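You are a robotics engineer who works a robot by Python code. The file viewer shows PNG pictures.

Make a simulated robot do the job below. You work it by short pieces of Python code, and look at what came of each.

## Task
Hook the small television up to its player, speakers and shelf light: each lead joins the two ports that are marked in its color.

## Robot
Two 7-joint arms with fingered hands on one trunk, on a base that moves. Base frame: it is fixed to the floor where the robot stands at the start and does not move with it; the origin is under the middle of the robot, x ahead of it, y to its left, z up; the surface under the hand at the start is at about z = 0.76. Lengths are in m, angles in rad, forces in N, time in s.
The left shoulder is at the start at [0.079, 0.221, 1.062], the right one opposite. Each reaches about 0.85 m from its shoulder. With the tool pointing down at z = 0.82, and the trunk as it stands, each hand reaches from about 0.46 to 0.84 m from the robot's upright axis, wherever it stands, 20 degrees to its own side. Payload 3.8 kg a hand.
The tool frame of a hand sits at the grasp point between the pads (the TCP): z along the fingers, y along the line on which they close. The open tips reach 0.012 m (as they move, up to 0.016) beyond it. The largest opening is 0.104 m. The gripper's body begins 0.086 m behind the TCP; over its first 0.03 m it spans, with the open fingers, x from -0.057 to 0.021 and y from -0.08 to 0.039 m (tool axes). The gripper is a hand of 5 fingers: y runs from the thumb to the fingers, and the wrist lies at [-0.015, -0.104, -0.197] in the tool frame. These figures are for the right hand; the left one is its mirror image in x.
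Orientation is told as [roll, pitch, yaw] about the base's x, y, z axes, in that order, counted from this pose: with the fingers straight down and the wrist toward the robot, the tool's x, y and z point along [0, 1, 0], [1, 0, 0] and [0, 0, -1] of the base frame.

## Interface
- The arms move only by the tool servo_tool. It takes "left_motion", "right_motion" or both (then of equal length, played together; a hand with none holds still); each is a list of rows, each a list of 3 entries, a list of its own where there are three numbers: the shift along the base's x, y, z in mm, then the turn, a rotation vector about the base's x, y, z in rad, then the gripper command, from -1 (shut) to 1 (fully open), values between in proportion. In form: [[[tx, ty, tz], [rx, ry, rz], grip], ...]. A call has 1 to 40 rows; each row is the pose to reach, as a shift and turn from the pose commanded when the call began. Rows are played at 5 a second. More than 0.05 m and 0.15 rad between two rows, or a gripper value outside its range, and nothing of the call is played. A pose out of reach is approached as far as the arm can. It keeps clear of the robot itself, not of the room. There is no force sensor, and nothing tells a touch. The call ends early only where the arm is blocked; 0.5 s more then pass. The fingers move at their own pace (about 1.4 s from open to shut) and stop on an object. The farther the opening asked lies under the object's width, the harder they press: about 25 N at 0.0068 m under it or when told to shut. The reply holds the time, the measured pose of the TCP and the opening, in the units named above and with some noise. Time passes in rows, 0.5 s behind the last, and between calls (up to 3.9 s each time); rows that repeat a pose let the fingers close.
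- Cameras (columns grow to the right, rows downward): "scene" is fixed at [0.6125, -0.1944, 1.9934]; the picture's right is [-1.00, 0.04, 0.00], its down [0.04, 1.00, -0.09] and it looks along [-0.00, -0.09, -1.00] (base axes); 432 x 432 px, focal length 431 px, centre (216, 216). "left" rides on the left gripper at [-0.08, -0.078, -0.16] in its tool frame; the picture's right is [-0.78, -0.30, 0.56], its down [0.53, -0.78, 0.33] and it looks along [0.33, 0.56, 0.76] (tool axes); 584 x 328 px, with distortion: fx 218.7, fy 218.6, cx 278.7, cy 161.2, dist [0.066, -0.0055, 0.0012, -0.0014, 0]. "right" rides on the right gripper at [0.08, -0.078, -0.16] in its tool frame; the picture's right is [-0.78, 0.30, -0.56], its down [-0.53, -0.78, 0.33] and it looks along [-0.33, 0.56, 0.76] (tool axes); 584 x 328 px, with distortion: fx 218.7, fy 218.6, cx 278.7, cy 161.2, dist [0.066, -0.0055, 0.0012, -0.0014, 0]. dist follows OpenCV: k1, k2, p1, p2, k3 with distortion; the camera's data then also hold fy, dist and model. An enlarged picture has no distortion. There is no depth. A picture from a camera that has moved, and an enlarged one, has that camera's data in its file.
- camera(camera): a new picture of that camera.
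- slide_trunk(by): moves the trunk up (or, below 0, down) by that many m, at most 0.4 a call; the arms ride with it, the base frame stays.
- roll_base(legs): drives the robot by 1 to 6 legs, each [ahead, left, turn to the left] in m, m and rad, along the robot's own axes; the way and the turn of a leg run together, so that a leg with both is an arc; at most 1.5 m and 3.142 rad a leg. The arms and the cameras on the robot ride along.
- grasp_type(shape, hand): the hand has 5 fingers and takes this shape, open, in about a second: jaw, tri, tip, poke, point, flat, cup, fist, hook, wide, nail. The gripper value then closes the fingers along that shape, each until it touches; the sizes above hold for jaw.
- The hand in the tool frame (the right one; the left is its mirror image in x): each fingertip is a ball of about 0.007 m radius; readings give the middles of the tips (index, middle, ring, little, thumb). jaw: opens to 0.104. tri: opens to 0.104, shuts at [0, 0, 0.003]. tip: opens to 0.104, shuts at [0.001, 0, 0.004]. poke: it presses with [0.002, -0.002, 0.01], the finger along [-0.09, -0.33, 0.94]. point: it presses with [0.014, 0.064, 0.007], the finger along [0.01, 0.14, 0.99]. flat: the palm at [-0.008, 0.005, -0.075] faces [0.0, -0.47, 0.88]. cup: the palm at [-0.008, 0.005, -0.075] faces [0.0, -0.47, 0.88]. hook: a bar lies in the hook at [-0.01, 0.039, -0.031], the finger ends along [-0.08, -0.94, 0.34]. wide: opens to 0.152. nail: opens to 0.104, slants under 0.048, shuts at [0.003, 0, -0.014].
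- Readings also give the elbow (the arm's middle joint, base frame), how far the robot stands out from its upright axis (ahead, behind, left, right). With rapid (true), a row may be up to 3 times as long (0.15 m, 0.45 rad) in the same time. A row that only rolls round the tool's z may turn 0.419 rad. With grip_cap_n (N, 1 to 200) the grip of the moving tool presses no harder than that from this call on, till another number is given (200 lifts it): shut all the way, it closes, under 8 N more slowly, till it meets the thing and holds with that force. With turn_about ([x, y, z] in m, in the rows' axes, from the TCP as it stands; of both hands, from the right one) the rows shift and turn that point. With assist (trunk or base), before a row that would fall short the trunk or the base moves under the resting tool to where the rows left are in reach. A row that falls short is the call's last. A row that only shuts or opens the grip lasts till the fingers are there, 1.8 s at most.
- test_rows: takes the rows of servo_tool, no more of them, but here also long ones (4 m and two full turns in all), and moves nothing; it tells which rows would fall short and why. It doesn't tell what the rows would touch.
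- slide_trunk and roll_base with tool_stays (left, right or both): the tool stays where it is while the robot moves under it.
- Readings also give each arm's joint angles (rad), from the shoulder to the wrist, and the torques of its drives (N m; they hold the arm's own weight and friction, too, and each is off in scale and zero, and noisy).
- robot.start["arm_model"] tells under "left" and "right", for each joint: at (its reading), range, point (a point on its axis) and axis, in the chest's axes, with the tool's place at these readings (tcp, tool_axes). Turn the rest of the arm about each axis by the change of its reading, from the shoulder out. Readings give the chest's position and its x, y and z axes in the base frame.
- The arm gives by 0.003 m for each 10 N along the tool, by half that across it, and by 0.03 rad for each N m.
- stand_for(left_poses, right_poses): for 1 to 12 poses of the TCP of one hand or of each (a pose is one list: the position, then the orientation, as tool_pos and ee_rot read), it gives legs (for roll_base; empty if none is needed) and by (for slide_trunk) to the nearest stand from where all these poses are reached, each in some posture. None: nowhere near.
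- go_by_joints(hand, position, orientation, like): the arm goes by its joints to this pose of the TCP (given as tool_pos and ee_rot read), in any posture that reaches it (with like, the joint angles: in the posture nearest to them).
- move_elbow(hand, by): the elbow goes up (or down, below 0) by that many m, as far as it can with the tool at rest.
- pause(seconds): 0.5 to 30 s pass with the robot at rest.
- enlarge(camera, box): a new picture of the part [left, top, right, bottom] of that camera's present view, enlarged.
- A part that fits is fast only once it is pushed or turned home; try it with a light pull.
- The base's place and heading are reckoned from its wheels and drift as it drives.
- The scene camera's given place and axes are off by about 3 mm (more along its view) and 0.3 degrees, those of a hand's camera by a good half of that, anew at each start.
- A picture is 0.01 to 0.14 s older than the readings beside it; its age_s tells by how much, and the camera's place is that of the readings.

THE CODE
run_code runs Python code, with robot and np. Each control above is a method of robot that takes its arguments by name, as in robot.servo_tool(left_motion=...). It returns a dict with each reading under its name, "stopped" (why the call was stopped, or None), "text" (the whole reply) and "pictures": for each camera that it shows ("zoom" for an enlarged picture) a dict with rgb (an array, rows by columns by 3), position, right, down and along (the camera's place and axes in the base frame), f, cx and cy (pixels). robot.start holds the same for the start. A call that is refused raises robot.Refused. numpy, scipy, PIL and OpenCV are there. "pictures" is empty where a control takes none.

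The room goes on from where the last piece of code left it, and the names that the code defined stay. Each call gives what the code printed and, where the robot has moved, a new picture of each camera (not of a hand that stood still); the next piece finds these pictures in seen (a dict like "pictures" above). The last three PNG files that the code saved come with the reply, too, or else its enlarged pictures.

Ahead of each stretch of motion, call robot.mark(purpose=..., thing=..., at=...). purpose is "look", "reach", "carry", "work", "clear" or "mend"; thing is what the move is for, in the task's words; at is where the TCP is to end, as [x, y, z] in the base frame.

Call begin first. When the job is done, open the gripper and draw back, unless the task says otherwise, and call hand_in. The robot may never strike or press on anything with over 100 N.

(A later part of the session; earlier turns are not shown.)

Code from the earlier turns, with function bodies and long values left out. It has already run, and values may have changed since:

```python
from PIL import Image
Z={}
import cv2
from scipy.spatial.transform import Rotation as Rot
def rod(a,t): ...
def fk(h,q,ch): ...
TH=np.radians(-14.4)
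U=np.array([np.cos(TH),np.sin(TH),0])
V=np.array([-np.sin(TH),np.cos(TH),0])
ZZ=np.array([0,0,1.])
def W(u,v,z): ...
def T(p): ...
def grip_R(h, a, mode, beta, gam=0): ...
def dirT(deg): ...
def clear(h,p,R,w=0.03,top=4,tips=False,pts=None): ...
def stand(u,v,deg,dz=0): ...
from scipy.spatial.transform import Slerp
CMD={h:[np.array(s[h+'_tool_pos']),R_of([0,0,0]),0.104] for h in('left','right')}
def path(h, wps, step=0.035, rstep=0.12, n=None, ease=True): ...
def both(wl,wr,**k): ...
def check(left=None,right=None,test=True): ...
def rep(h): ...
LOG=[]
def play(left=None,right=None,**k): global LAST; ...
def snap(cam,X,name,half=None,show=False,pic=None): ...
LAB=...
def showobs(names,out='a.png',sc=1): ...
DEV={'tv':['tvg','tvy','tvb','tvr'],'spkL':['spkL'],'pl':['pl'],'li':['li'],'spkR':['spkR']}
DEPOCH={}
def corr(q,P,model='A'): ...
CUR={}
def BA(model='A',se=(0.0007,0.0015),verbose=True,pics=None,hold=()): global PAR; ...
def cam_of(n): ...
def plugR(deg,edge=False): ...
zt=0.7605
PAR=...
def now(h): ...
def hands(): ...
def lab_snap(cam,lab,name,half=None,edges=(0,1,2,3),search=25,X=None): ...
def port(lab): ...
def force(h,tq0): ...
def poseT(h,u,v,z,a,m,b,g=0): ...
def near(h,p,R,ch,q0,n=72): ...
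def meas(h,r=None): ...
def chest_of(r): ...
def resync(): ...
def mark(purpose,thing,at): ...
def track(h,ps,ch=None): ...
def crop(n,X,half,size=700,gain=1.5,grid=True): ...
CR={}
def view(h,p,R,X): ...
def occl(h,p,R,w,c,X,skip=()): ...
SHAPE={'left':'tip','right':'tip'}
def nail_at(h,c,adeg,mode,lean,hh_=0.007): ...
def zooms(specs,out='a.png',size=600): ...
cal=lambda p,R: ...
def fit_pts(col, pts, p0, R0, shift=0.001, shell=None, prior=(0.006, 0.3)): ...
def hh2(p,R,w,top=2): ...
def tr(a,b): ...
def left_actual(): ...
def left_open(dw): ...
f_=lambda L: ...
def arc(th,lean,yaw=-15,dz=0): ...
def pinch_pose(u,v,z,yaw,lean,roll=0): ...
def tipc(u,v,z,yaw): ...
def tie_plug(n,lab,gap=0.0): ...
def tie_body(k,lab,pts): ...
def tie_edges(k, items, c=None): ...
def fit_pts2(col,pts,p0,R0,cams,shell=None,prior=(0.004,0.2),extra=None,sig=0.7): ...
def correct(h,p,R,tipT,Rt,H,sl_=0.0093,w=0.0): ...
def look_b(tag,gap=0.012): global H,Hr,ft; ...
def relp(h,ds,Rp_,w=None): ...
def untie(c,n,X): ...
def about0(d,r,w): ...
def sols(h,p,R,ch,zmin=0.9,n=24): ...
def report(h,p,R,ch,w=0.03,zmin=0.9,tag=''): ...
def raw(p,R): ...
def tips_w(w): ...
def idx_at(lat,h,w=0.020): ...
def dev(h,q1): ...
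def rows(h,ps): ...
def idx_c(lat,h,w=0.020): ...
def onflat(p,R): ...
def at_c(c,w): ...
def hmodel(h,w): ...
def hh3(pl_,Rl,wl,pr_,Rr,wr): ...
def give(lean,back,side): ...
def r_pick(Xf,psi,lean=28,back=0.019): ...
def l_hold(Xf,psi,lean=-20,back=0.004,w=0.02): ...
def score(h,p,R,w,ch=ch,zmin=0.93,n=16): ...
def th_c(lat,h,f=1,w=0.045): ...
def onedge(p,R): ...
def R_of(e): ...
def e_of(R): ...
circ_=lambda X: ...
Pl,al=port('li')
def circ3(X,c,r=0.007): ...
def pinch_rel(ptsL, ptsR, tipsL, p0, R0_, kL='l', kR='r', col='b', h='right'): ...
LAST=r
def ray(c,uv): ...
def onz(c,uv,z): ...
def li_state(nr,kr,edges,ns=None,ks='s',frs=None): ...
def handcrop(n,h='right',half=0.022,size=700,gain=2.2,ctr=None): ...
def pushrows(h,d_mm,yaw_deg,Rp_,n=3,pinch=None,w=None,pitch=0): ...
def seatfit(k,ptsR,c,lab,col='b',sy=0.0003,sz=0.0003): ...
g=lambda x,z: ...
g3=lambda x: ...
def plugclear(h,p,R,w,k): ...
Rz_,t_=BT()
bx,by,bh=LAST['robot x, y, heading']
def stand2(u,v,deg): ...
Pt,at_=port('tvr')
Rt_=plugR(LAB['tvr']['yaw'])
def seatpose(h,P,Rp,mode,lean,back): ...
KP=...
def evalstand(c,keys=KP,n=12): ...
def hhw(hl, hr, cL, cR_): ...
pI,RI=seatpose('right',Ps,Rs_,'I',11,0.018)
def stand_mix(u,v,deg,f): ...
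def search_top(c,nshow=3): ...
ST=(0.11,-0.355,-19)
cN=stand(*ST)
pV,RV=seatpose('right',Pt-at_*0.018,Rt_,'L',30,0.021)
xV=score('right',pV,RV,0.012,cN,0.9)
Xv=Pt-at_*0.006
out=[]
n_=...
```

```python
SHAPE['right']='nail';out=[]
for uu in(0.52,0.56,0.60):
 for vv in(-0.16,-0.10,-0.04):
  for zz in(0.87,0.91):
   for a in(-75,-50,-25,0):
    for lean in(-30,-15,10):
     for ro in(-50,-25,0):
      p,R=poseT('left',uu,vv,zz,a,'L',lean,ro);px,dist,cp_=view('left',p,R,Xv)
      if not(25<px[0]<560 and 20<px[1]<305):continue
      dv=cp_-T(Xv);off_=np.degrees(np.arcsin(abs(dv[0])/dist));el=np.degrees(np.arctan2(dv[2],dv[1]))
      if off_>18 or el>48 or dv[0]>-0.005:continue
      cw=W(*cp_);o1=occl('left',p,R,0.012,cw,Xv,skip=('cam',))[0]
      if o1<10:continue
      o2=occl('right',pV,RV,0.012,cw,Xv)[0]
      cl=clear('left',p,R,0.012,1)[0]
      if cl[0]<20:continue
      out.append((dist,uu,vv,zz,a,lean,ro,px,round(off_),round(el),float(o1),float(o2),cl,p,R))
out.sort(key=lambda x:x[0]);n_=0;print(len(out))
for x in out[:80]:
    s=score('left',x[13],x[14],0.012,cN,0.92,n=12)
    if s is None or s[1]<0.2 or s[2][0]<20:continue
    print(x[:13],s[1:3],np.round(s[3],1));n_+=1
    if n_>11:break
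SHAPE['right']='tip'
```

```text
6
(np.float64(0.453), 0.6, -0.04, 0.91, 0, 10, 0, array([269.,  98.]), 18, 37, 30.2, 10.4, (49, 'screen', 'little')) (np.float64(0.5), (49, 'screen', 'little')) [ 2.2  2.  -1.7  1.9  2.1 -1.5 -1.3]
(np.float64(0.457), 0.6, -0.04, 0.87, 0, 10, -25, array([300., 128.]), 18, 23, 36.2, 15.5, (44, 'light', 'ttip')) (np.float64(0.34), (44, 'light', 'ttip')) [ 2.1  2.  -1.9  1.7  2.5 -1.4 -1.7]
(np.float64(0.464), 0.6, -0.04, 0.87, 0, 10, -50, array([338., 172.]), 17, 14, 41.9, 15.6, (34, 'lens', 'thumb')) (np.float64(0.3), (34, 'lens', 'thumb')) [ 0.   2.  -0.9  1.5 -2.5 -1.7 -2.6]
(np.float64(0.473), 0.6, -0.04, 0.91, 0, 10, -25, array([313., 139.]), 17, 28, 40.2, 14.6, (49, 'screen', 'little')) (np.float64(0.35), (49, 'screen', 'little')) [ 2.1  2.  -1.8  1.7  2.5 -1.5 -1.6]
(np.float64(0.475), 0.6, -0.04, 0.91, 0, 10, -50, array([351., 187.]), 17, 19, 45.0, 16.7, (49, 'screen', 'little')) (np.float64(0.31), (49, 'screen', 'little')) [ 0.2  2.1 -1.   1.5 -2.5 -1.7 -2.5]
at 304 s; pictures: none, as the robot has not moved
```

```python
Pl2=Pl+U*0.0018;ch=chest_of(LAST)
pLV,RLV=poseT('left',0.595,-0.07,0.905,0,'L',5,-10)
print('left',view('left',pLV,RLV,Xv),occl('left',pLV,RLV,0.012,W(*view('left',pLV,RLV,Xv)[2]),Xv,skip=('cam',)))
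SHAPE['right']='nail';print(occl('right',pV,RV,0.012,W(*view('left',pLV,RLV,Xv)[2]),Xv));SHAPE['right']='tip'
qn=np.array(LAST['left_joint angles'])
for c,nm in((ch,'now'),(stand2(*ST),'hi'),(cN,'lo')):
    x=near('left',pLV,RLV,c,qn);print(nm,round(x[0],2),np.round(x[1],2),np.round(T(x[2]),2),f_(clear('left',pLV,RLV,0.012,2,pts=fk('left',x[1],c)[2])));qn=x[1]
for uu,vv,zz,a,lean in[(0.51,-0.24,0.92,0,0),(0.49,-0.22,0.91,10,0),(0.49,-0.22,0.91,20,10),(0.47,-0.22,0.91,25,0),(0.53,-0.24,0.92,0,10),(0.47,-0.2,0.91,0,-15),(0.50,-0.2,0.91,0,-5)]:
    p,R=poseT('right',uu,vv,zz,a,'L',lean);vw=view('right',p,R,Pl2);s=score('right',p,R,0.03,ch,0.92)
    print((uu,vv,zz,a,lean),vw,occl('right',p,R,0.03,W(*vw[2]),Pl2,skip=('cam',)),s and s[1:3],hh3(pLV,RLV,0.012,p,R,0.03))
```

```text
left (array([282., 127.]), np.float64(0.44), array([0.501, 0.034, 1.045])) (np.float64(25.7), 'index')
(np.float64(11.3), 'ring')
now 0.94 [ 0.91  0.8  -0.94  1.57  1.59 -0.95 -0.83] [0.37 0.31 1.08] 46:screen/little 60:lens/ttip
hi 0.29 [ 0.91  1.72 -1.3   1.69  2.58 -0.97 -1.8 ] [0.3  0.13 1.23] 46:screen/little 60:lens/ttip
lo 0.18 [ 1.1   2.06 -1.05  1.89  2.68 -1.2  -1.64] [0.27 0.11 1.15] 46:screen/little 60:lens/ttip
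(0.51, -0.24, 0.92, 0, 0) (array([242.,  85.]), np.float64(0.414), array([ 0.43 , -0.318,  1.084])) (np.float64(53.4), 'wrist') (np.float64(0.45), (77, 'player', 'itip')) (116.0, 'index/ring')
(0.49, -0.22, 0.91, 10, 0) (array([267., 106.]), np.float64(0.402), array([ 0.425, -0.311,  1.074])) (np.float64(38.4), 'index') (np.float64(0.61), (67, 'player', 'itip')) (101.4, 'index/palm')
(0.49, -0.22, 0.91, 20, 10) (array([274., 113.]), np.float64(0.405), array([ 0.416, -0.33 ,  1.058])) (np.float64(32.0), 'index') (np.float64(0.45), (67, 'player', 'itip')) (108.3, 'index/little')
(0.47, -0.22, 0.91, 25, 0) (array([296., 134.]), np.float64(0.412), array([ 0.43 , -0.325,  1.074])) (np.float64(9.2), 'index') (np.float64(0.61), (67, 'player', 'itip')) (104.6, 'index/little')
(0.53, -0.24, 0.92, 0, 10) (array([227.,  63.]), np.float64(0.403), array([ 0.423, -0.318,  1.068])) (np.float64(53.0), 'wrist') (np.float64(0.6), (77, 'player', 'itip')) (113.9, 'index/index')
(0.47, -0.2, 0.91, 0, -15) (array([268., 122.]), np.float64(0.389), array([ 0.435, -0.278,  1.089])) (np.float64(32.2), 'index') (np.float64(0.59), (67, 'player', 'ttip')) (87.2, 'index/palm')
(0.5, -0.2, 0.91, 0, -5) (array([244., 105.]), np.float64(0.383), array([ 0.435, -0.278,  1.08 ])) (np.float64(50.9), 'palm') (np.float64(0.45), (67, 'player', 'ttip')) (79.3, 'index/ring')
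at 304 s; pictures: none, as the robot has not moved
```

```python
pLV,RLV=poseT('left',0.595,-0.10,0.91,0,'L',5,-5)
pR1,RR1=poseT('right',0.50,-0.225,0.915,0,'L',-3)
p0_,R0_,_=CMD['right'];S2=Slerp([0,1],Rot.from_matrix([R0_,RR1]))
wr=[(p0_+ZZ*0.018-U*0.006,R0_,0.038),(p0_+ZZ*0.075-U*0.012,S2(0.1).as_matrix(),0.036),(W(0.43,-0.09,0.925),S2(0.45).as_matrix(),0.03),(pR1,RR1,0.026)]
p1_,R1_,_=CMD['left']
wl=[(p1_+U*0.008+ZZ*0.02,R1_,0.012),(W(0.585,-0.022,0.89),Slerp([0,1],Rot.from_matrix([R1_,RLV]))(0.5).as_matrix(),0.012),(pLV,RLV,0.012)]
L_,R2=both(wl,wr,step=0.03,rstep=0.1)
check(L_,R2);_=track('left',L_);_=track('right',R2)
```

```text
left 13 rows; min clear ((3, 'light', 'itip'), 0)
right 13 rows; min clear ((13, 'light', 'ttip'), 0)
hands apart 70
every row is in reach
left fingertips at the last pose, as now bent (base frame): [[0.549, -0.257, 0.91], [0.559, -0.237, 0.961], [0.575, -0.237, 0.97], [0.585, -0.238, 0.977], [0.556, -0.231, 0.909]]
right fingertips at the last pose, as now bent (base frame): [[0.435, -0.319, 0.916], [0.442, -0.346, 0.974], [0.457, -0.352, 0.983], [0.469, -0.357, 0.987], [0.424, -0.362, 0.918]]
left track: unreachable [] min margin 0.85 max jump 0.06 min clear (3, 'light', 'itip') end elbow [0.4  0.29 1.12] q [ 1.15  0.75 -1.22  1.53  1.59 -0.91 -0.7 ]
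right track: unreachable [] min margin 0.44 max jump 0.3 min clear (13, 'light', 'ttip') end elbow [ 0.23 -0.43  1.21] q [ 1.67  0.51 -1.92  1.28  2.38 -1.1  -1.39]
at 304 s; pictures: scene
```

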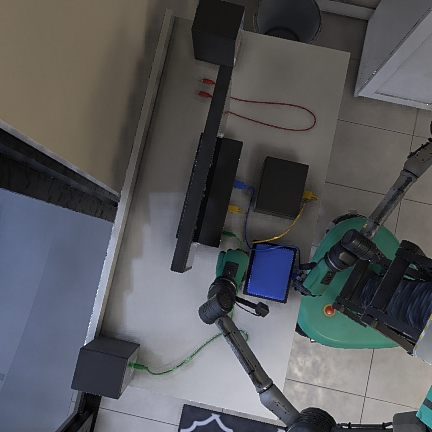

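```python
mark('clear','shelf light, blue lead plugged in',pR1)
play(L_,R2)
snap('right',Pl2-al*0.012,'q2_r',half=27);snap('scene',Pl2-al*0.012,'q2_s',half=18)
snap('left',port('tvb')[0],'q2_l',half=40)
zooms({'r':('q2_r',Pl2-al*0.012,0.035,2.2),'s':('q2_s',Pl2-al*0.012,0.035,1.8)},size=800)
```

```text
left T [ 0.5958 -0.1027  0.9136] err mm [ 1.1 -3.1 -0.4] rot [-0.001 -0.001  0.002] w 0.0149 q [ 1.03  0.7  -1.04  1.52  1.48 -0.99 -0.7 ] elb [0.39 0.28 1.09]
right T [ 0.5002 -0.2263  0.9203] err mm [ 0.  -1.3  1.3] rot [0.005 0.003 0.   ] w 0.0276 q [ 1.36  0.54 -1.43  1.27  1.97 -1.3  -1.25] elb [ 0.22 -0.44  1.15]
at 307 s; pictures: scene, right, left, a.png
```

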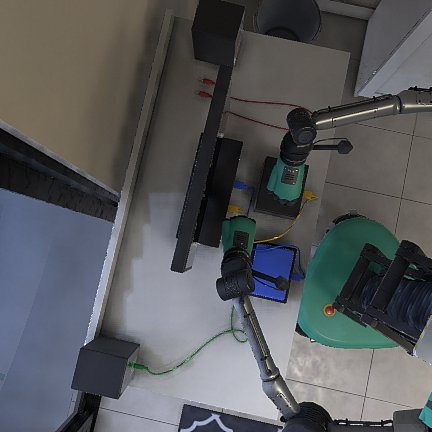

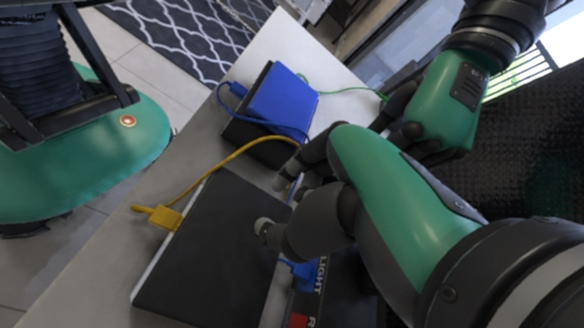

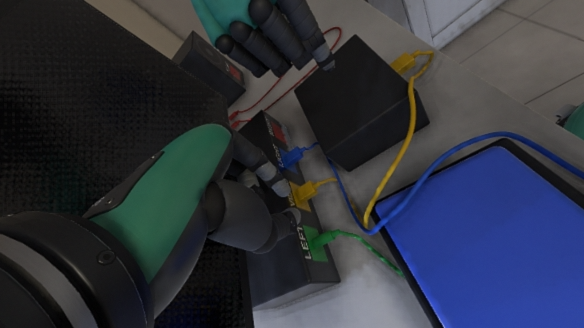

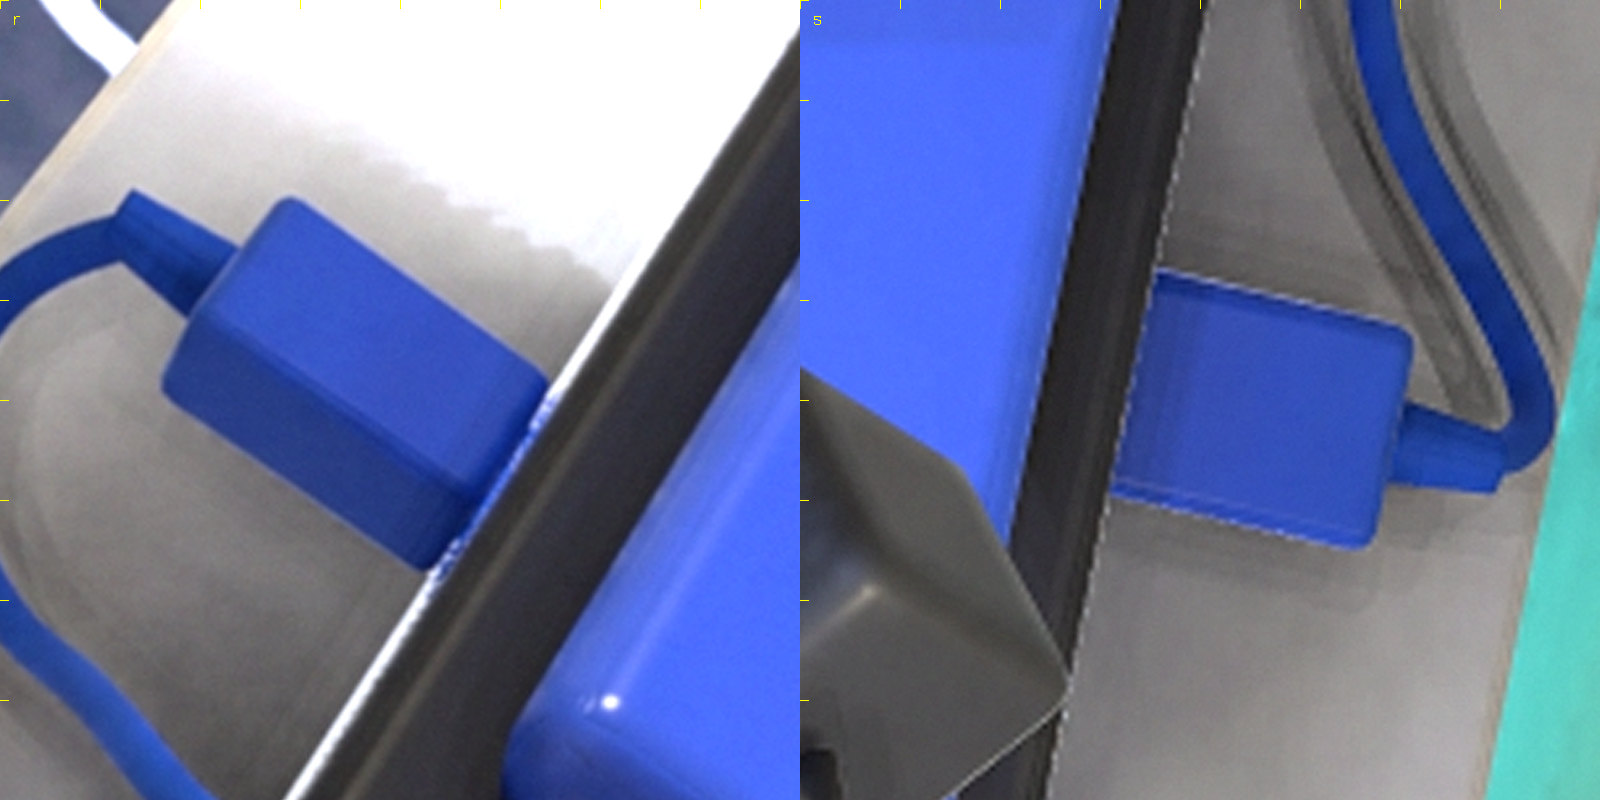

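```python
cS=cam_of('q2_s');g=lambda x,z:np.round(T(onz(cS,CR['s'][1](*x),z)),4)
print('face',g((360,250),0.8345),g((305,530),0.8345),'rear',g((612,350),0.8035),g((578,525),0.8035))
cR=cam_of('q2_r');print(T(cR['position']));g2=lambda x,z:np.round(T(onz(cR,CR['r'][1](*x),z)),4)
print('rear',g2((280,202),0.803),g2((195,312),0.803),g2((163,377),0.795),'face line (bottom edge of the bright strip)',g2((590,335),zt+0.002),g2((380,648),zt+0.002),g2((597,340),0.834),g2((387,653),0.834))
snap('right',Pl2,'q2_r2',half=14);zooms({'r':('q2_r2',Pl2,0.014,2.4)},size=800)
```

```text
face [ 0.4367 -0.0307  0.8345] [ 0.4368 -0.0066  0.8345] rear [ 0.4081 -0.0266  0.8035] [ 0.4081 -0.0111  0.8035]
[ 0.4284 -0.3026  1.0806]
rear [ 0.4074 -0.0118  0.803 ] [ 0.407  -0.0285  0.803 ] [ 0.4073 -0.0291  0.795 ] face line (bottom edge of the bright strip) [0.4361 0.0416 0.7625] [ 0.4349 -0.0106  0.7625] [ 0.435  -0.0358  0.834 ] [ 0.4341 -0.0763  0.834 ]
at 307 s; pictures: a.png
```

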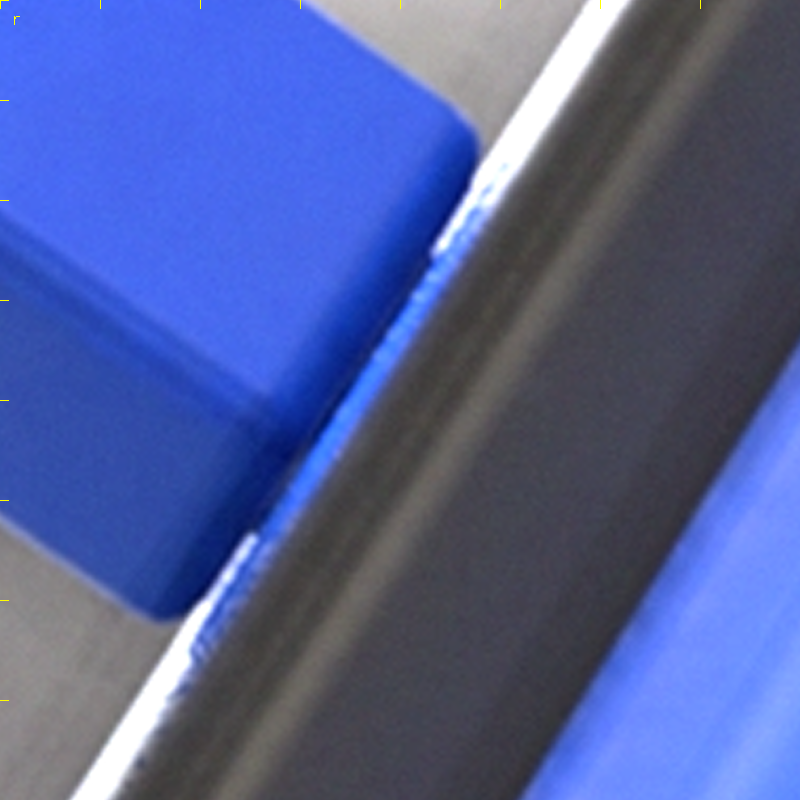

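```python
Ppl=port('pl')[0]+U*0.003
snap('right',Ppl,'q2_rp',half=14);snap('scene',port('tvb')[0],'q2_sb',half=8);snap('scene',port('tvy')[0],'q2_sy',half=8)
zooms({'player':('q2_rp',Ppl,0.014,2.4),'tvb':('q2_sb',port('tvb')[0],0.014,2.4),'tvy':('q2_sy',port('tvy')[0],0.014,2.4)},size=620)
```

```text
at 307 s; pictures: a.png
```

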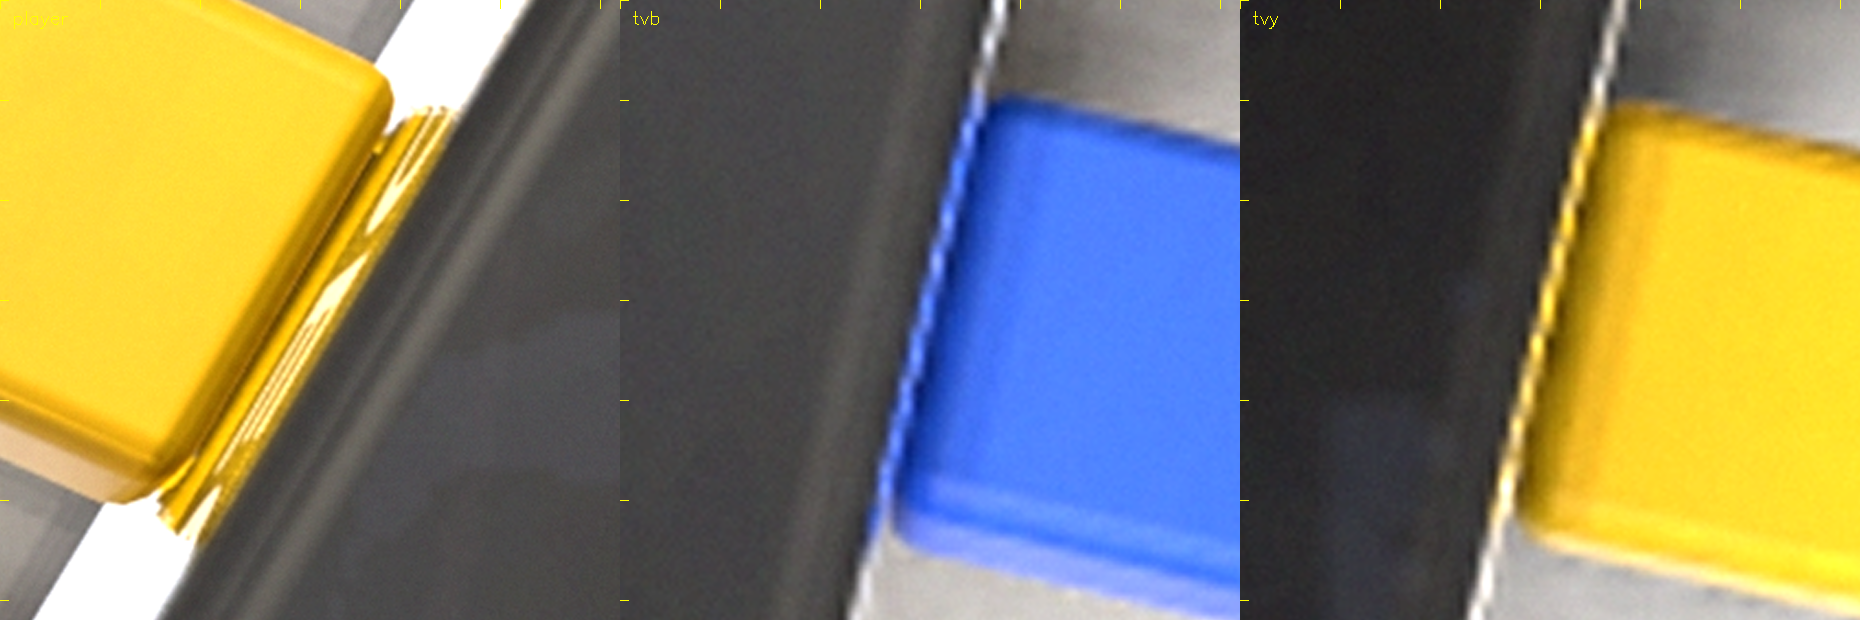

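```python
LAB['li']['c']=LAB['li']['c']+U*0.0016
print(CUR,DEPOCH,DEV,{k:np.round(v,4) for k,v in PAR.items() if k[0] in'bmd' or k[0]=='D'})
```

```text
{} {} {'tv': ['tvg', 'tvy', 'tvb', 'tvr'], 'spkL': ['spkL'], 'pl': ['pl'], 'li': ['li'], 'spkR': ['spkR']} {('m', 'left'): array([-0.0012,  0.0003, -0.0019,  0.0008,  0.0005,  0.001 ]), ('d', 'spkL', 0): array([ 0.0061,  0.0066, -0.0079]), ('m', 'scene'): array([-0.001 ,  0.0003, -0.0009,  0.0009, -0.0043,  0.0003]), ('d', 'tv', 0): array([ 0.0046, -0.0008, -0.0001]), ('m', 'right'): array([ 0.    , -0.0001,  0.003 , -0.0008,  0.0008, -0.0009]), ('d', 'pl', 0): array([ 0.0046,  0.0012, -0.0127]), ('d', 'li', 0): array([0.0039, 0.0014, 0.016 ]), ('b', 1): array([-0.0017, -0.0029, -0.0063]), ('d', 'spkR', 0): array([ 0.0063, -0.0029, -0.0618])}
at 307 s; pictures: none, as the robot has not moved
```

```python
CUR['tv']=1
def lsn(cam,lab,name,**k):
    DEPOCH[(name,'tv')]=CUR['tv'];DEPOCH[(name,'spkR')]=CUR.get('spkR',0);return lab_snap(cam,lab,name,**k)
print(lsn('left','tvr','r0_l_tvr',half=20),lsn('left','spkR','r0_l_spk',half=16))
d=W(ST[0],ST[1],0)-(Rz_@[bx,by,0]+t_);hd=bh+PAR[('b',1)][2];leg=[float(d@[np.cos(hd),np.sin(hd),0]),float(d@[-np.sin(hd),np.cos(hd),0]),float(TH+np.radians(ST[2])-hd)];print(leg)
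zooms({'a':('r0_l_tvr',LAB['tvr']['c'],0.035,2.2),'b':('r0_l_spk',LAB['spkR']['c'],0.035,2.2)},size=600)
```

```text
{0: 30, 1: 30, 2: 30, 3: 30} {0: 30, 1: 30, 2: 30, 3: 30}
[0.1634685014001537, -0.2945024067360257, -0.02062773807951368]
at 307 s; pictures: a.png
```

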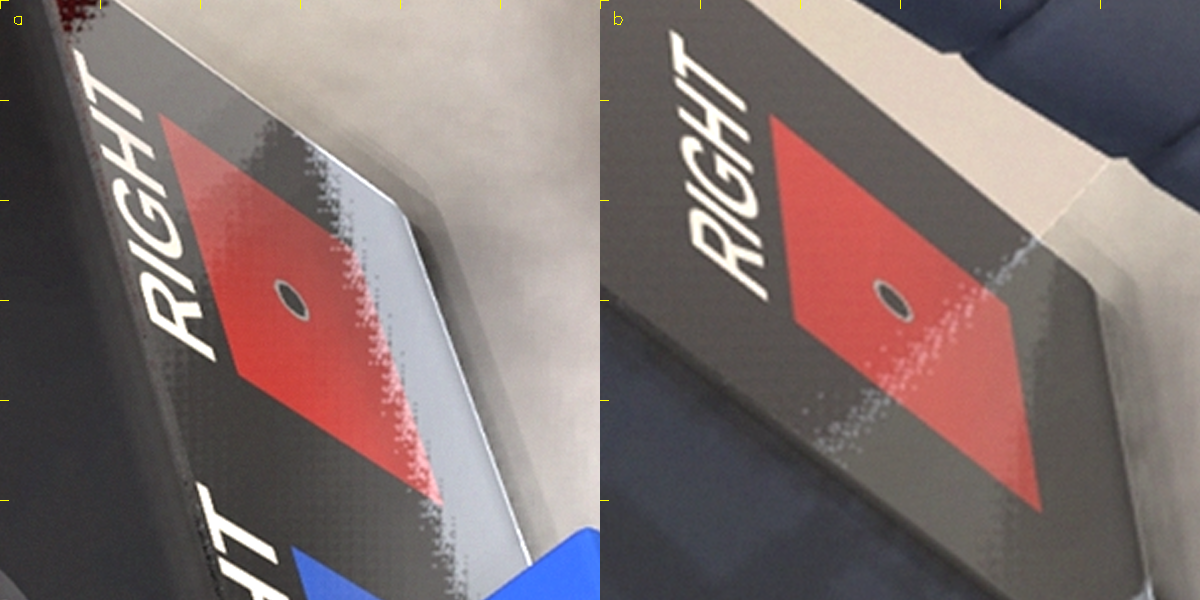

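```python
mark('reach','red lead',W(0.63,-0.494,0.78))
r=robot.roll_base(legs=[leg],tool_stays='left');LAST=r;LOG.append({a:b for a,b in r.items() if a!='pictures'})
print(r['stopped'],r['clock'],r['robot x, y, heading']);BASEID=2;PAR[('b',2)]=PAR[('b',1)].copy()
for h in('left','right'):p,R=meas(h);print(h,np.round(T(p),4),np.round(LAST[h+'_joint angles'],2),np.round(T(LAST[h+'_elbow']),2))
print(r['chest position'])
```

```text
None 314.3 [0.0216, -0.3701, -0.564]
left [ 0.5984 -0.1014  0.9135] [ 0.56  1.71 -0.92  1.79  2.44 -0.88 -1.62] [0.31 0.12 1.24]
right [ 0.5638 -0.5641  0.9188] [ 1.36  0.54 -1.43  1.28  1.97 -1.3  -1.25] [ 0.28 -0.77  1.15]
[0.0194, -0.3659, 1.22]
at 314 s; pictures: scene, right
```

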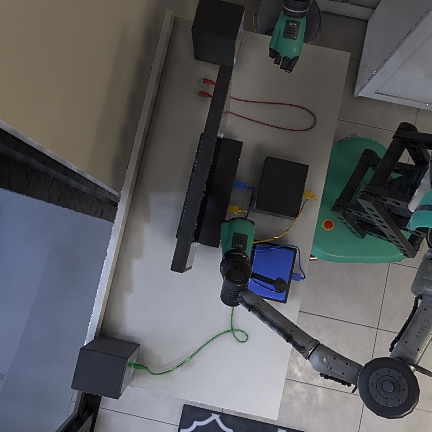

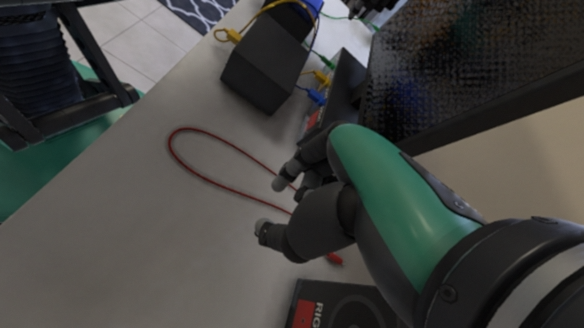

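```python
print(lsn('left','tvr','r1_l_tvr',half=20,search=60),lsn('left','spkR','r1_l_spk',half=16,search=60))
print(lsn('right','tvr','r1_r_tvr',half=18,search=60))
showobs(['r1_l_tvr','r1_l_spk','r1_r_tvr'])
qr=now('right');qs=robot.camera(camera='scene')['pictures']['scene'];qs['cam']='scene'
snap('scene',W(0.33,-0.25,0.6),'r1_sl',half=50);Image.fromarray(np.concatenate([cv2.resize(np.clip(Z['r1_sl']['rgb']*1.6,0,255).astype(np.uint8),(656,656)),cv2.resize(np.clip(qr['rgb']*1.6,0,255).astype(np.uint8),(1168,656))],1)).save('b.png')
```

```text
{0: 30, 1: 30, 2: 30, 3: 30} {0: 30, 1: 30, 2: 30, 3: 30}
{0: 30, 1: 29, 2: 30, 3: 30}
at 314 s; pictures: a.png, b.png
```

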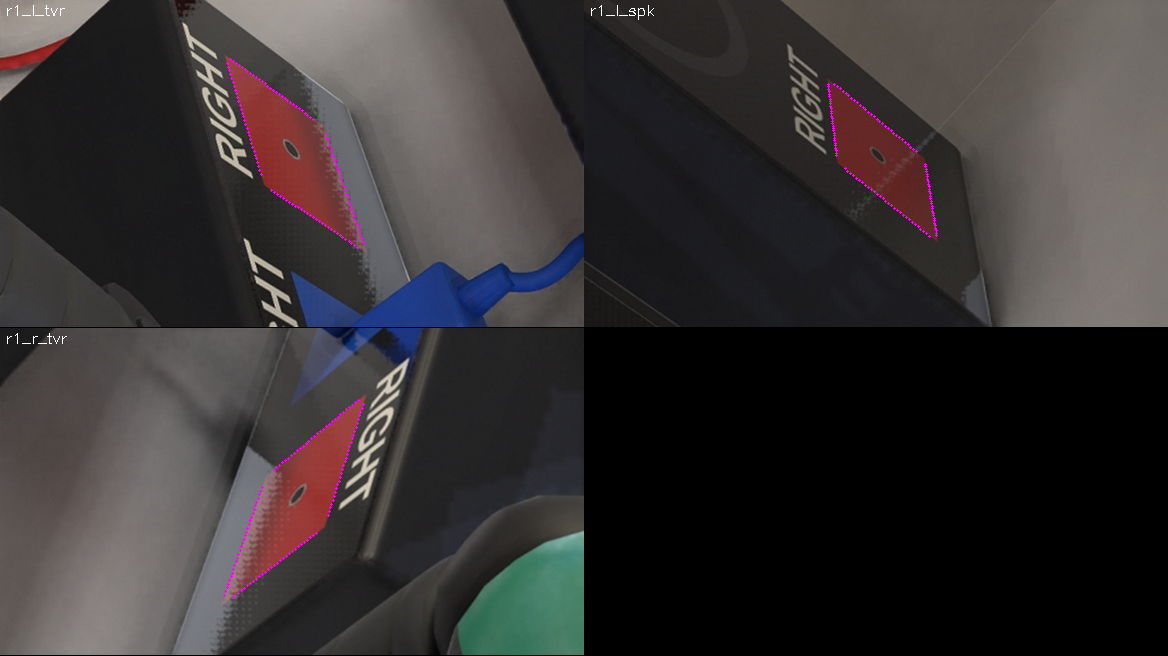

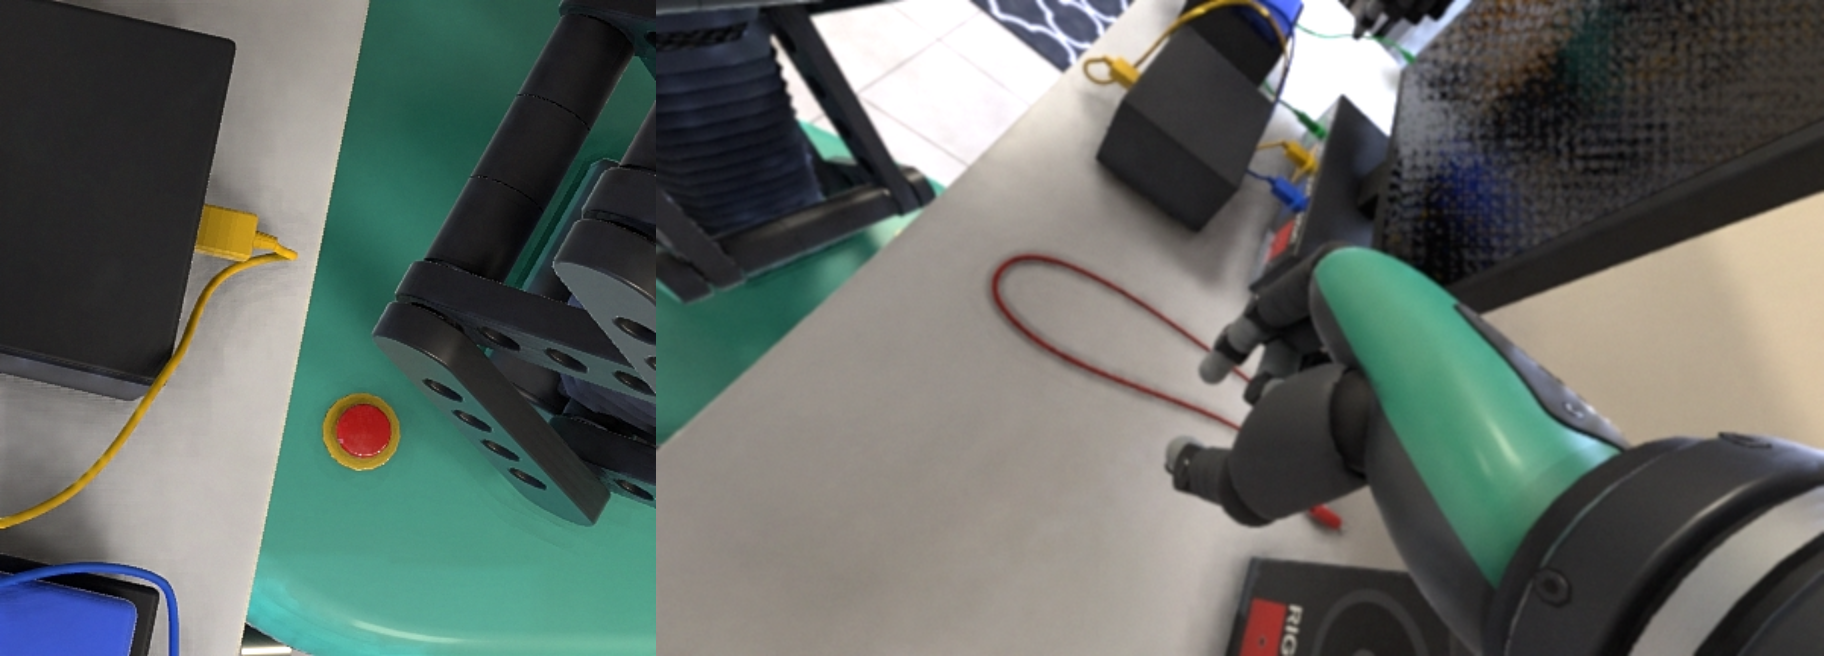

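```python
LAB_keep={k:dict(v) for k,v in LAB.items()}
PAR[('d','tv',1)]=PAR[('d','tv',0)]+[0.003,0,0.0]
_=BA(se=(0.0008,0.0012))
for k in('li','pl','spkL'):LAB[k]=LAB_keep[k]
def tri2(c1,uv1,c2,uv2):
    A=np.zeros((3,3));b=np.zeros(3)
    for c,uv in((c1,uv1),(c2,uv2)):
        if 'dist' in c:
            x=cv2.undistortPoints(np.array([[uv]],float),np.array([[c['f'],0,c['cx']],[0,c.get('fy',c['f']),c['cy']],[0,0,1]]),np.array(c['dist'],float))[0,0];d=c['along']+c['right']*x[0]+c['down']*x[1];d/=np.linalg.norm(d)
        else:d=ray(c,uv)
        M=np.eye(3)-np.outer(d,d);A+=M;b+=M@c['position']
    return np.linalg.solve(A,b)
k=Z['r1_sl']['rgb'].shape[0]/656
print('link front',np.round(T(tri2(cam_of('r1_sl'),np.array([378,335])*k,corr(qr,PAR),np.array([932-656,190])/2)),3))
resync();print({h:np.round(T(CMD[h][0]),4) for h in CMD})
```

```text
model A cost 35.9 n 440
('g',) [-11.96   0.17   2.35   0.04] +- [1.1 0.1 0.1 0.1]
('m', 'left') [-1.2   0.29 -1.97  0.82  0.27  0.98] +- [0.5 0.5 0.5 0.9 0.8 0.8]
('m', 'scene') [-0.95  0.36 -0.88  0.95 -4.34  0.27] +- [2.  2.1 1.4 1.6 1.7 1.5]
('m', 'right') [-0.07 -0.19  3.09 -0.77  0.85 -0.89] +- [0.6 0.5 0.6 0.9 0.8 0.8]
('b', 1) [-1.72 -2.84 -6.5 ] +- [0.5 0.5 0.8]
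('b', 2) [-0.37 -0.24 -7.14] +- [1.  1.2 1.6]
spkL [0.8021 0.3047 0.7975] -0.46
tvg [ 0.6429 -0.0968  0.7972] -1.33
tvy [ 0.6413 -0.1669  0.7972] -1.33
tvb [ 0.6396 -0.2369  0.7972] -1.33
tvr [ 0.638  -0.3069  0.7972] -1.33
pl [ 0.4456 -0.2497  0.7969] -0.74
li [ 0.4349 -0.0185  0.7967] -0.58
spkR [ 0.7083 -0.6304  0.7964] -3.53
{}
link front [ 0.282 -0.27   0.478]
{'left': array([ 0.5989, -0.0985,  0.9135]), 'right': array([ 0.5639, -0.5611,  0.9188])}
at 314 s; pictures: none, as the robot has not moved
```

```python
r=robot.slide_trunk(by=-0.14,tool_stays='both');LAST=r;LOG.append({a:b for a,b in r.items() if a!='pictures'});print(r['stopped'],r['clock'],r['chest position'],r['trunk travel left (down, up)'])
rep('left');rep('right');ch=chest_of(LAST);resync()
print(evalstand(ch,['dragA0','dragA1','pickB','tv_R','spk_I','topL2','topL3'],n=16))
Xq=W(0.62,-0.5,zt);snap('scene',Xq,'r2_s',half=60)
zooms({'s':('r2_s',Xq,0.16,1.6)},size=900)
```

```text
None 317.1 [0.0584, -0.3917, 1.0731] [-0.151, 0.305]
left T [ 0.5963 -0.0977  0.9147] err mm [-2.6  0.8  1.2] rot [0. 0. 0.] w 0.0149 q [ 0.84  2.12 -0.81  2.    2.71 -1.06 -1.58] elb [0.28 0.1  1.19]
right T [ 0.5629 -0.5621  0.9208] err mm [-1. -1.  2.] rot [0.    0.    0.002] w 0.0276 q [ 1.7   0.67 -1.28  1.58  2.04 -1.46 -0.94] elb [ 0.31 -0.81  1.05]
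 dragA0:0.80/47 dragA1:0.40/22 pickB:0.57/20 tv_R:0.58/-2 spk_I:0.40/6 topL2:0.40/-1 topL3:0.39/-2
at 317 s; pictures: scene, a.png
```

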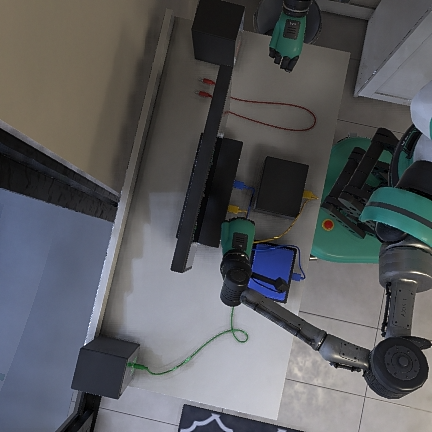

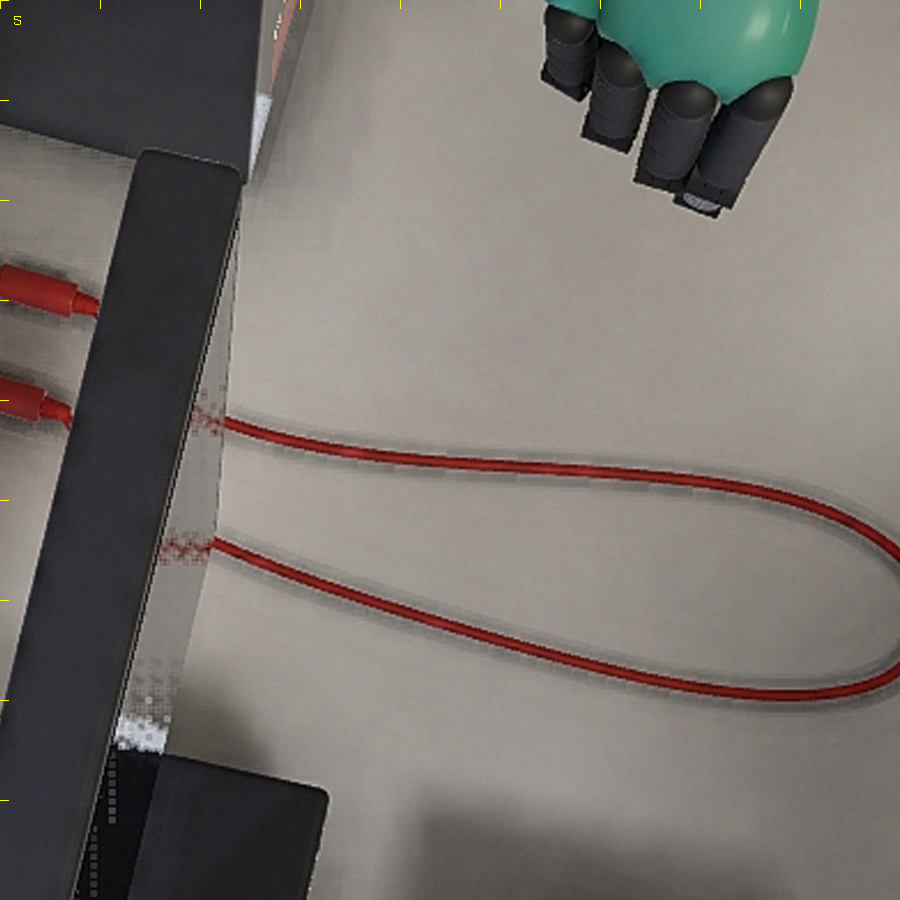

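```python
cS=cam_of('r2_s');g3=lambda x:onz(cS,CR['s'][1](*x),zt+0.002)
Ca=[g3(x) for x in[(300,444),(360,455),(420,461)]];print([np.round(T(x),4) for x in Ca])
Cp=Ca[1];t_=T(Ca[0]-Ca[2]);yc=np.degrees(np.arctan2(t_[1],t_[0]));print(yc)
Rg=grip_R('right',dirT(yc),'L',15);pg=Cp-ZZ*0.002+ZZ*0.009-Rg@[0,-0.0005,0.0035]
p0_,R0_,_=CMD['right']
ps=path('right',[(pg+ZZ*0.05-U*0.02-V*0.008,Rg,0.02),(pg+ZZ*0.012,Rg,0.018),(pg,Rg,0.018)],step=0.028)
check(right=ps);_=track('right',ps)
```

```text
[array([ 0.6724, -0.4904,  0.7625]), array([ 0.6507, -0.4908,  0.7625]), array([ 0.6295, -0.493 ,  0.7625])]
3.4958922150733294
right 9 rows; min clear ((12, 'table', 'index'), 8)
every row is in reach
right fingertips at the last pose, as now bent (base frame): [[0.517, -0.617, 0.768], [0.508, -0.64, 0.819], [0.521, -0.645, 0.831], [0.529, -0.648, 0.84], [0.509, -0.658, 0.769]]
right track: unreachable [] min margin 0.6 max jump 0.07 min clear (12, 'table', 'index') end elbow [ 0.33 -0.76  0.96] q [ 1.42  0.43 -1.29  1.41  1.68 -1.1  -1.23]
at 317 s; pictures: scene
```

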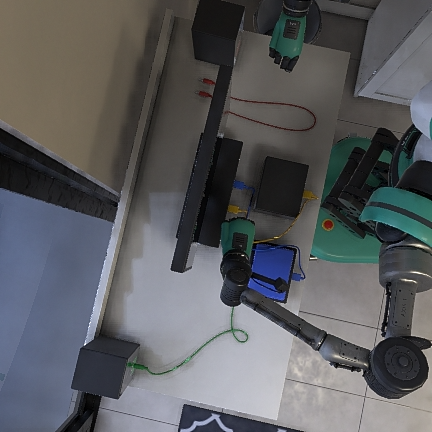

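```python
mark('reach','red lead, by its cord',pg)
play(right=ps)
snap('right',Cp,'r3_r',half=40);snap('left',Cp,'r3_l',half=16)
H=hands();ft_=LAST['right_fingertips'];ci=H['right'][0]+H['right'][1]@ft_[0];ct=H['right'][0]+H['right'][1]@ft_[4]
Rq=plugR(yc);print(np.round(1000*Rq.T@(ci-Cp+ZZ*0.002),1),np.round(1000*Rq.T@(ct-Cp+ZZ*0.002),1))
ims=[]
for n in('r3_r','r3_l'):
    c=cam_of(n);im,bk,fw=crop(n,Cp,0.035,size=700,gain=1.8);im=im.copy()
    for X,cl in((circ3(ci,c),(0,255,255)),(circ3(ct,c),(0,255,255)),(np.array(Ca),(255,255,0))):cv2.polylines(im,[np.round(fw(X)*8).astype(np.int32)],False,cl,1,cv2.LINE_AA,3)
    ims.append(im)
Image.fromarray(np.concatenate(ims,1)).save('a.png')
```

```text
right T [ 0.6514 -0.489   0.7726] err mm [ 1.7  1.3 -0.3] rot [-0.002  0.001 -0.001] w 0.0159 q [ 1.48  0.44 -1.37  1.41  1.74 -1.05 -1.24] elb [ 0.35 -0.76  0.98]
[ 1.8 17.1  7.5] [  2.4 -15.6   9.6]
at 320 s; pictures: scene, right, a.png
```

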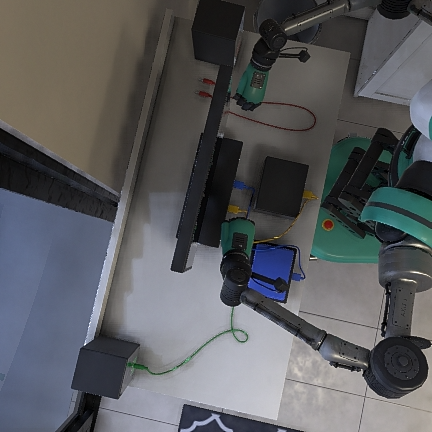

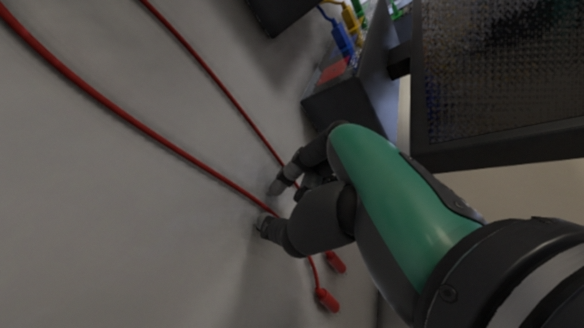

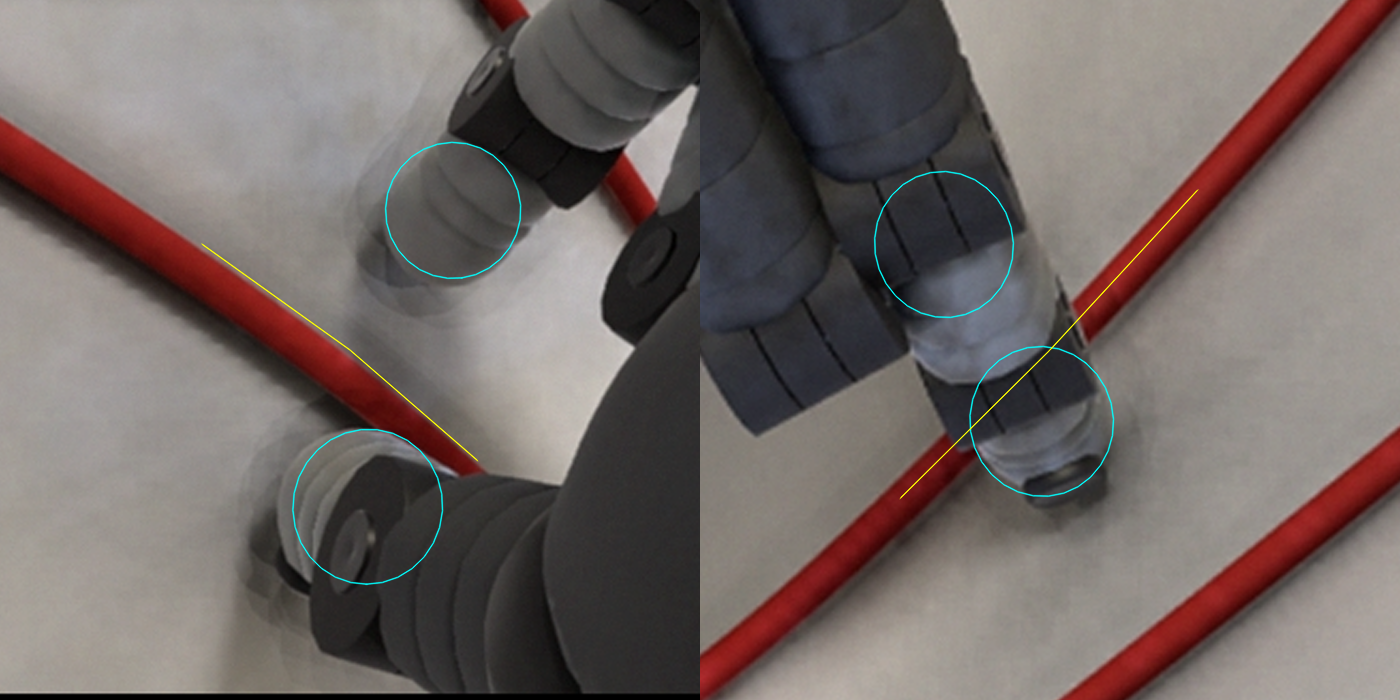

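```python
tqR=np.array(LAST['right_joint torques'])
play(right=relp('right',[(0,-2.6,-1.5)],Rq,w=0.015)+relp('right',[(0,-2.6,-3.6)],Rq,w=0.008)+relp('right',[(0,-2.6,-3.6)]*2,Rq,w=0.0),grip_cap_n=200)
print(force('right',tqR)[0],LAST['right_fingertips'][0],LAST['right_fingertips'][4])
snap('right',Cp,'r4_r',half=40);snap('left',Cp,'r4_l',half=16)
zooms({'r':('r4_r',Cp,0.03,1.8),'l':('r4_l',Cp,0.03,1.8)},size=700)
```

```text
right T [ 0.6505 -0.4904  0.7702] err mm [0.6 2.6 0.9] rot [ 0.003 -0.002  0.   ] w 0.007 q [ 1.47  0.44 -1.37  1.4   1.75 -1.05 -1.25] elb [ 0.34 -0.76  0.97]
[ 1.6 -1.1 -3.5] [0.0018, 0.0035, 0.0011] [-0.0019, -0.0023, -0.0001]
at 321 s; pictures: scene, right, a.png
```

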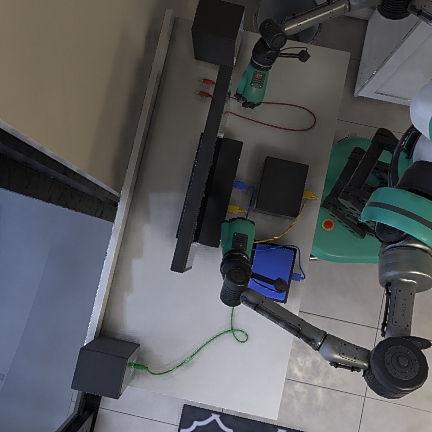

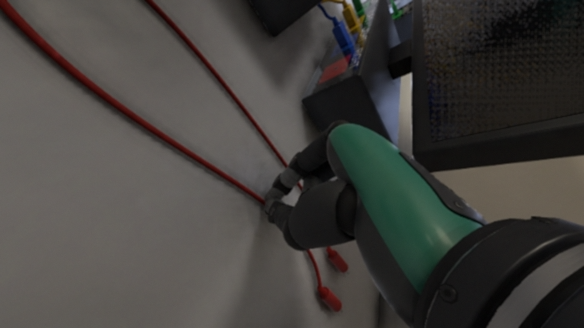

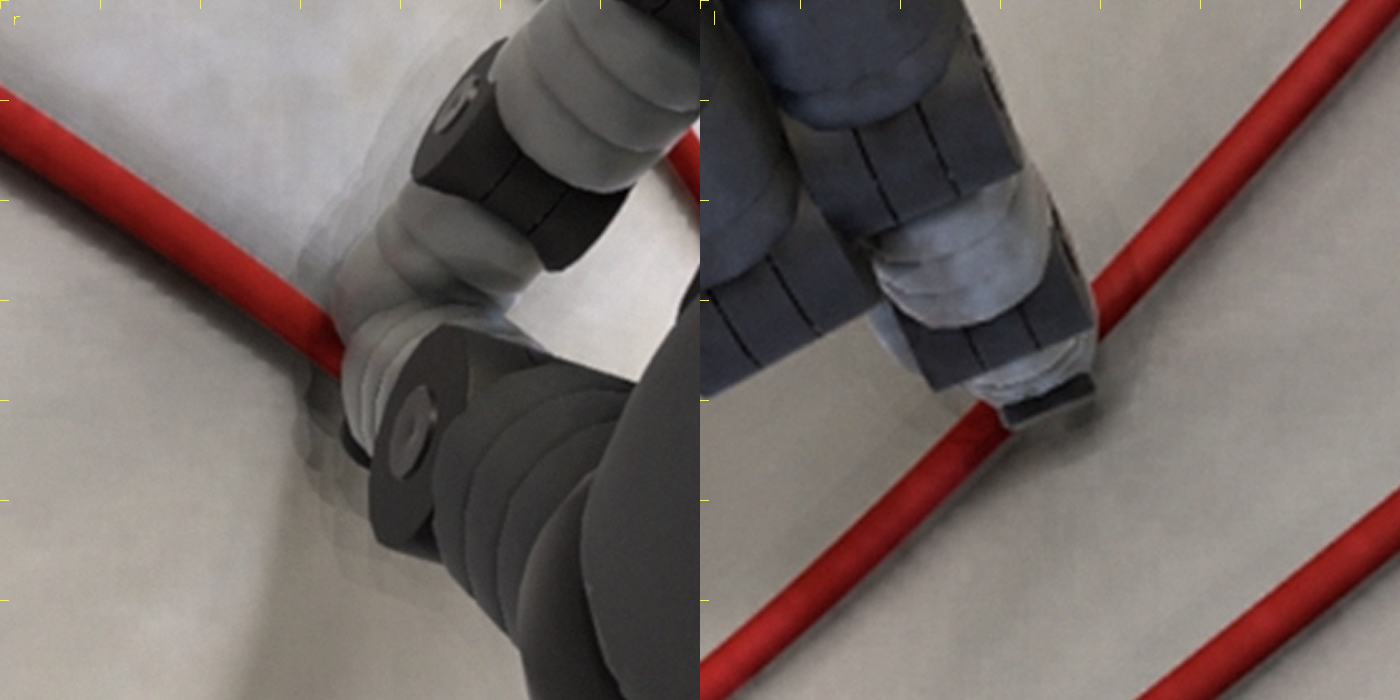

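```python
p0_,R0_,_=CMD['right'];t0=T(p0_)
def dragpath(end,yaw_end):
    mid_=W((t0[0]+end[0])/2,t0[1]+(end[1]-t0[1])*0.38,t0[2]+0.0003)
    return path('right',[(mid_,rod(ZZ,np.radians((yaw_end-yc)*0.6))@R0_,0),(W(end[0],end[1],t0[2]+0.0003),rod(ZZ,np.radians(yaw_end-yc))@R0_,0)],step=0.018)
for end,ye in(((0.485,-0.575),20),((0.495,-0.56),15),((0.49,-0.565),10)):
    ps=dragpath(end,ye);o=track('right',ps);print(len(ps))
print(robot.test_rows(right_motion=rows('right',dragpath((0.49,-0.567),15)))['text'])
```

```text
right track: unreachable [] min margin 0.55 max jump 0.06 min clear (-11, 'cab', 'arm') end elbow [ 0.21 -0.86  1.  ] q [ 1.44  1.   -1.44  1.96  1.93 -1.12 -1.54]
13
right track: unreachable [] min margin 0.54 max jump 0.06 min clear (-2, 'cab', 'arm') end elbow [ 0.22 -0.85  1.01] q [ 1.5   0.97 -1.5   1.98  1.9  -1.03 -1.42]
12
right track: unreachable [] min margin 0.48 max jump 0.07 min clear (-16, 'cab', 'arm') end elbow [ 0.2  -0.86  1.01] q [ 1.5   1.02 -1.51  2.03  1.86 -0.97 -1.34]
12
every row is in reach
right fingertips at the last pose, as now bent (base frame): [[0.337, -0.668, 0.767], [0.332, -0.675, 0.825], [0.346, -0.679, 0.836], [0.355, -0.679, 0.845], [0.34, -0.675, 0.768]]
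at 321 s; pictures: scene
```

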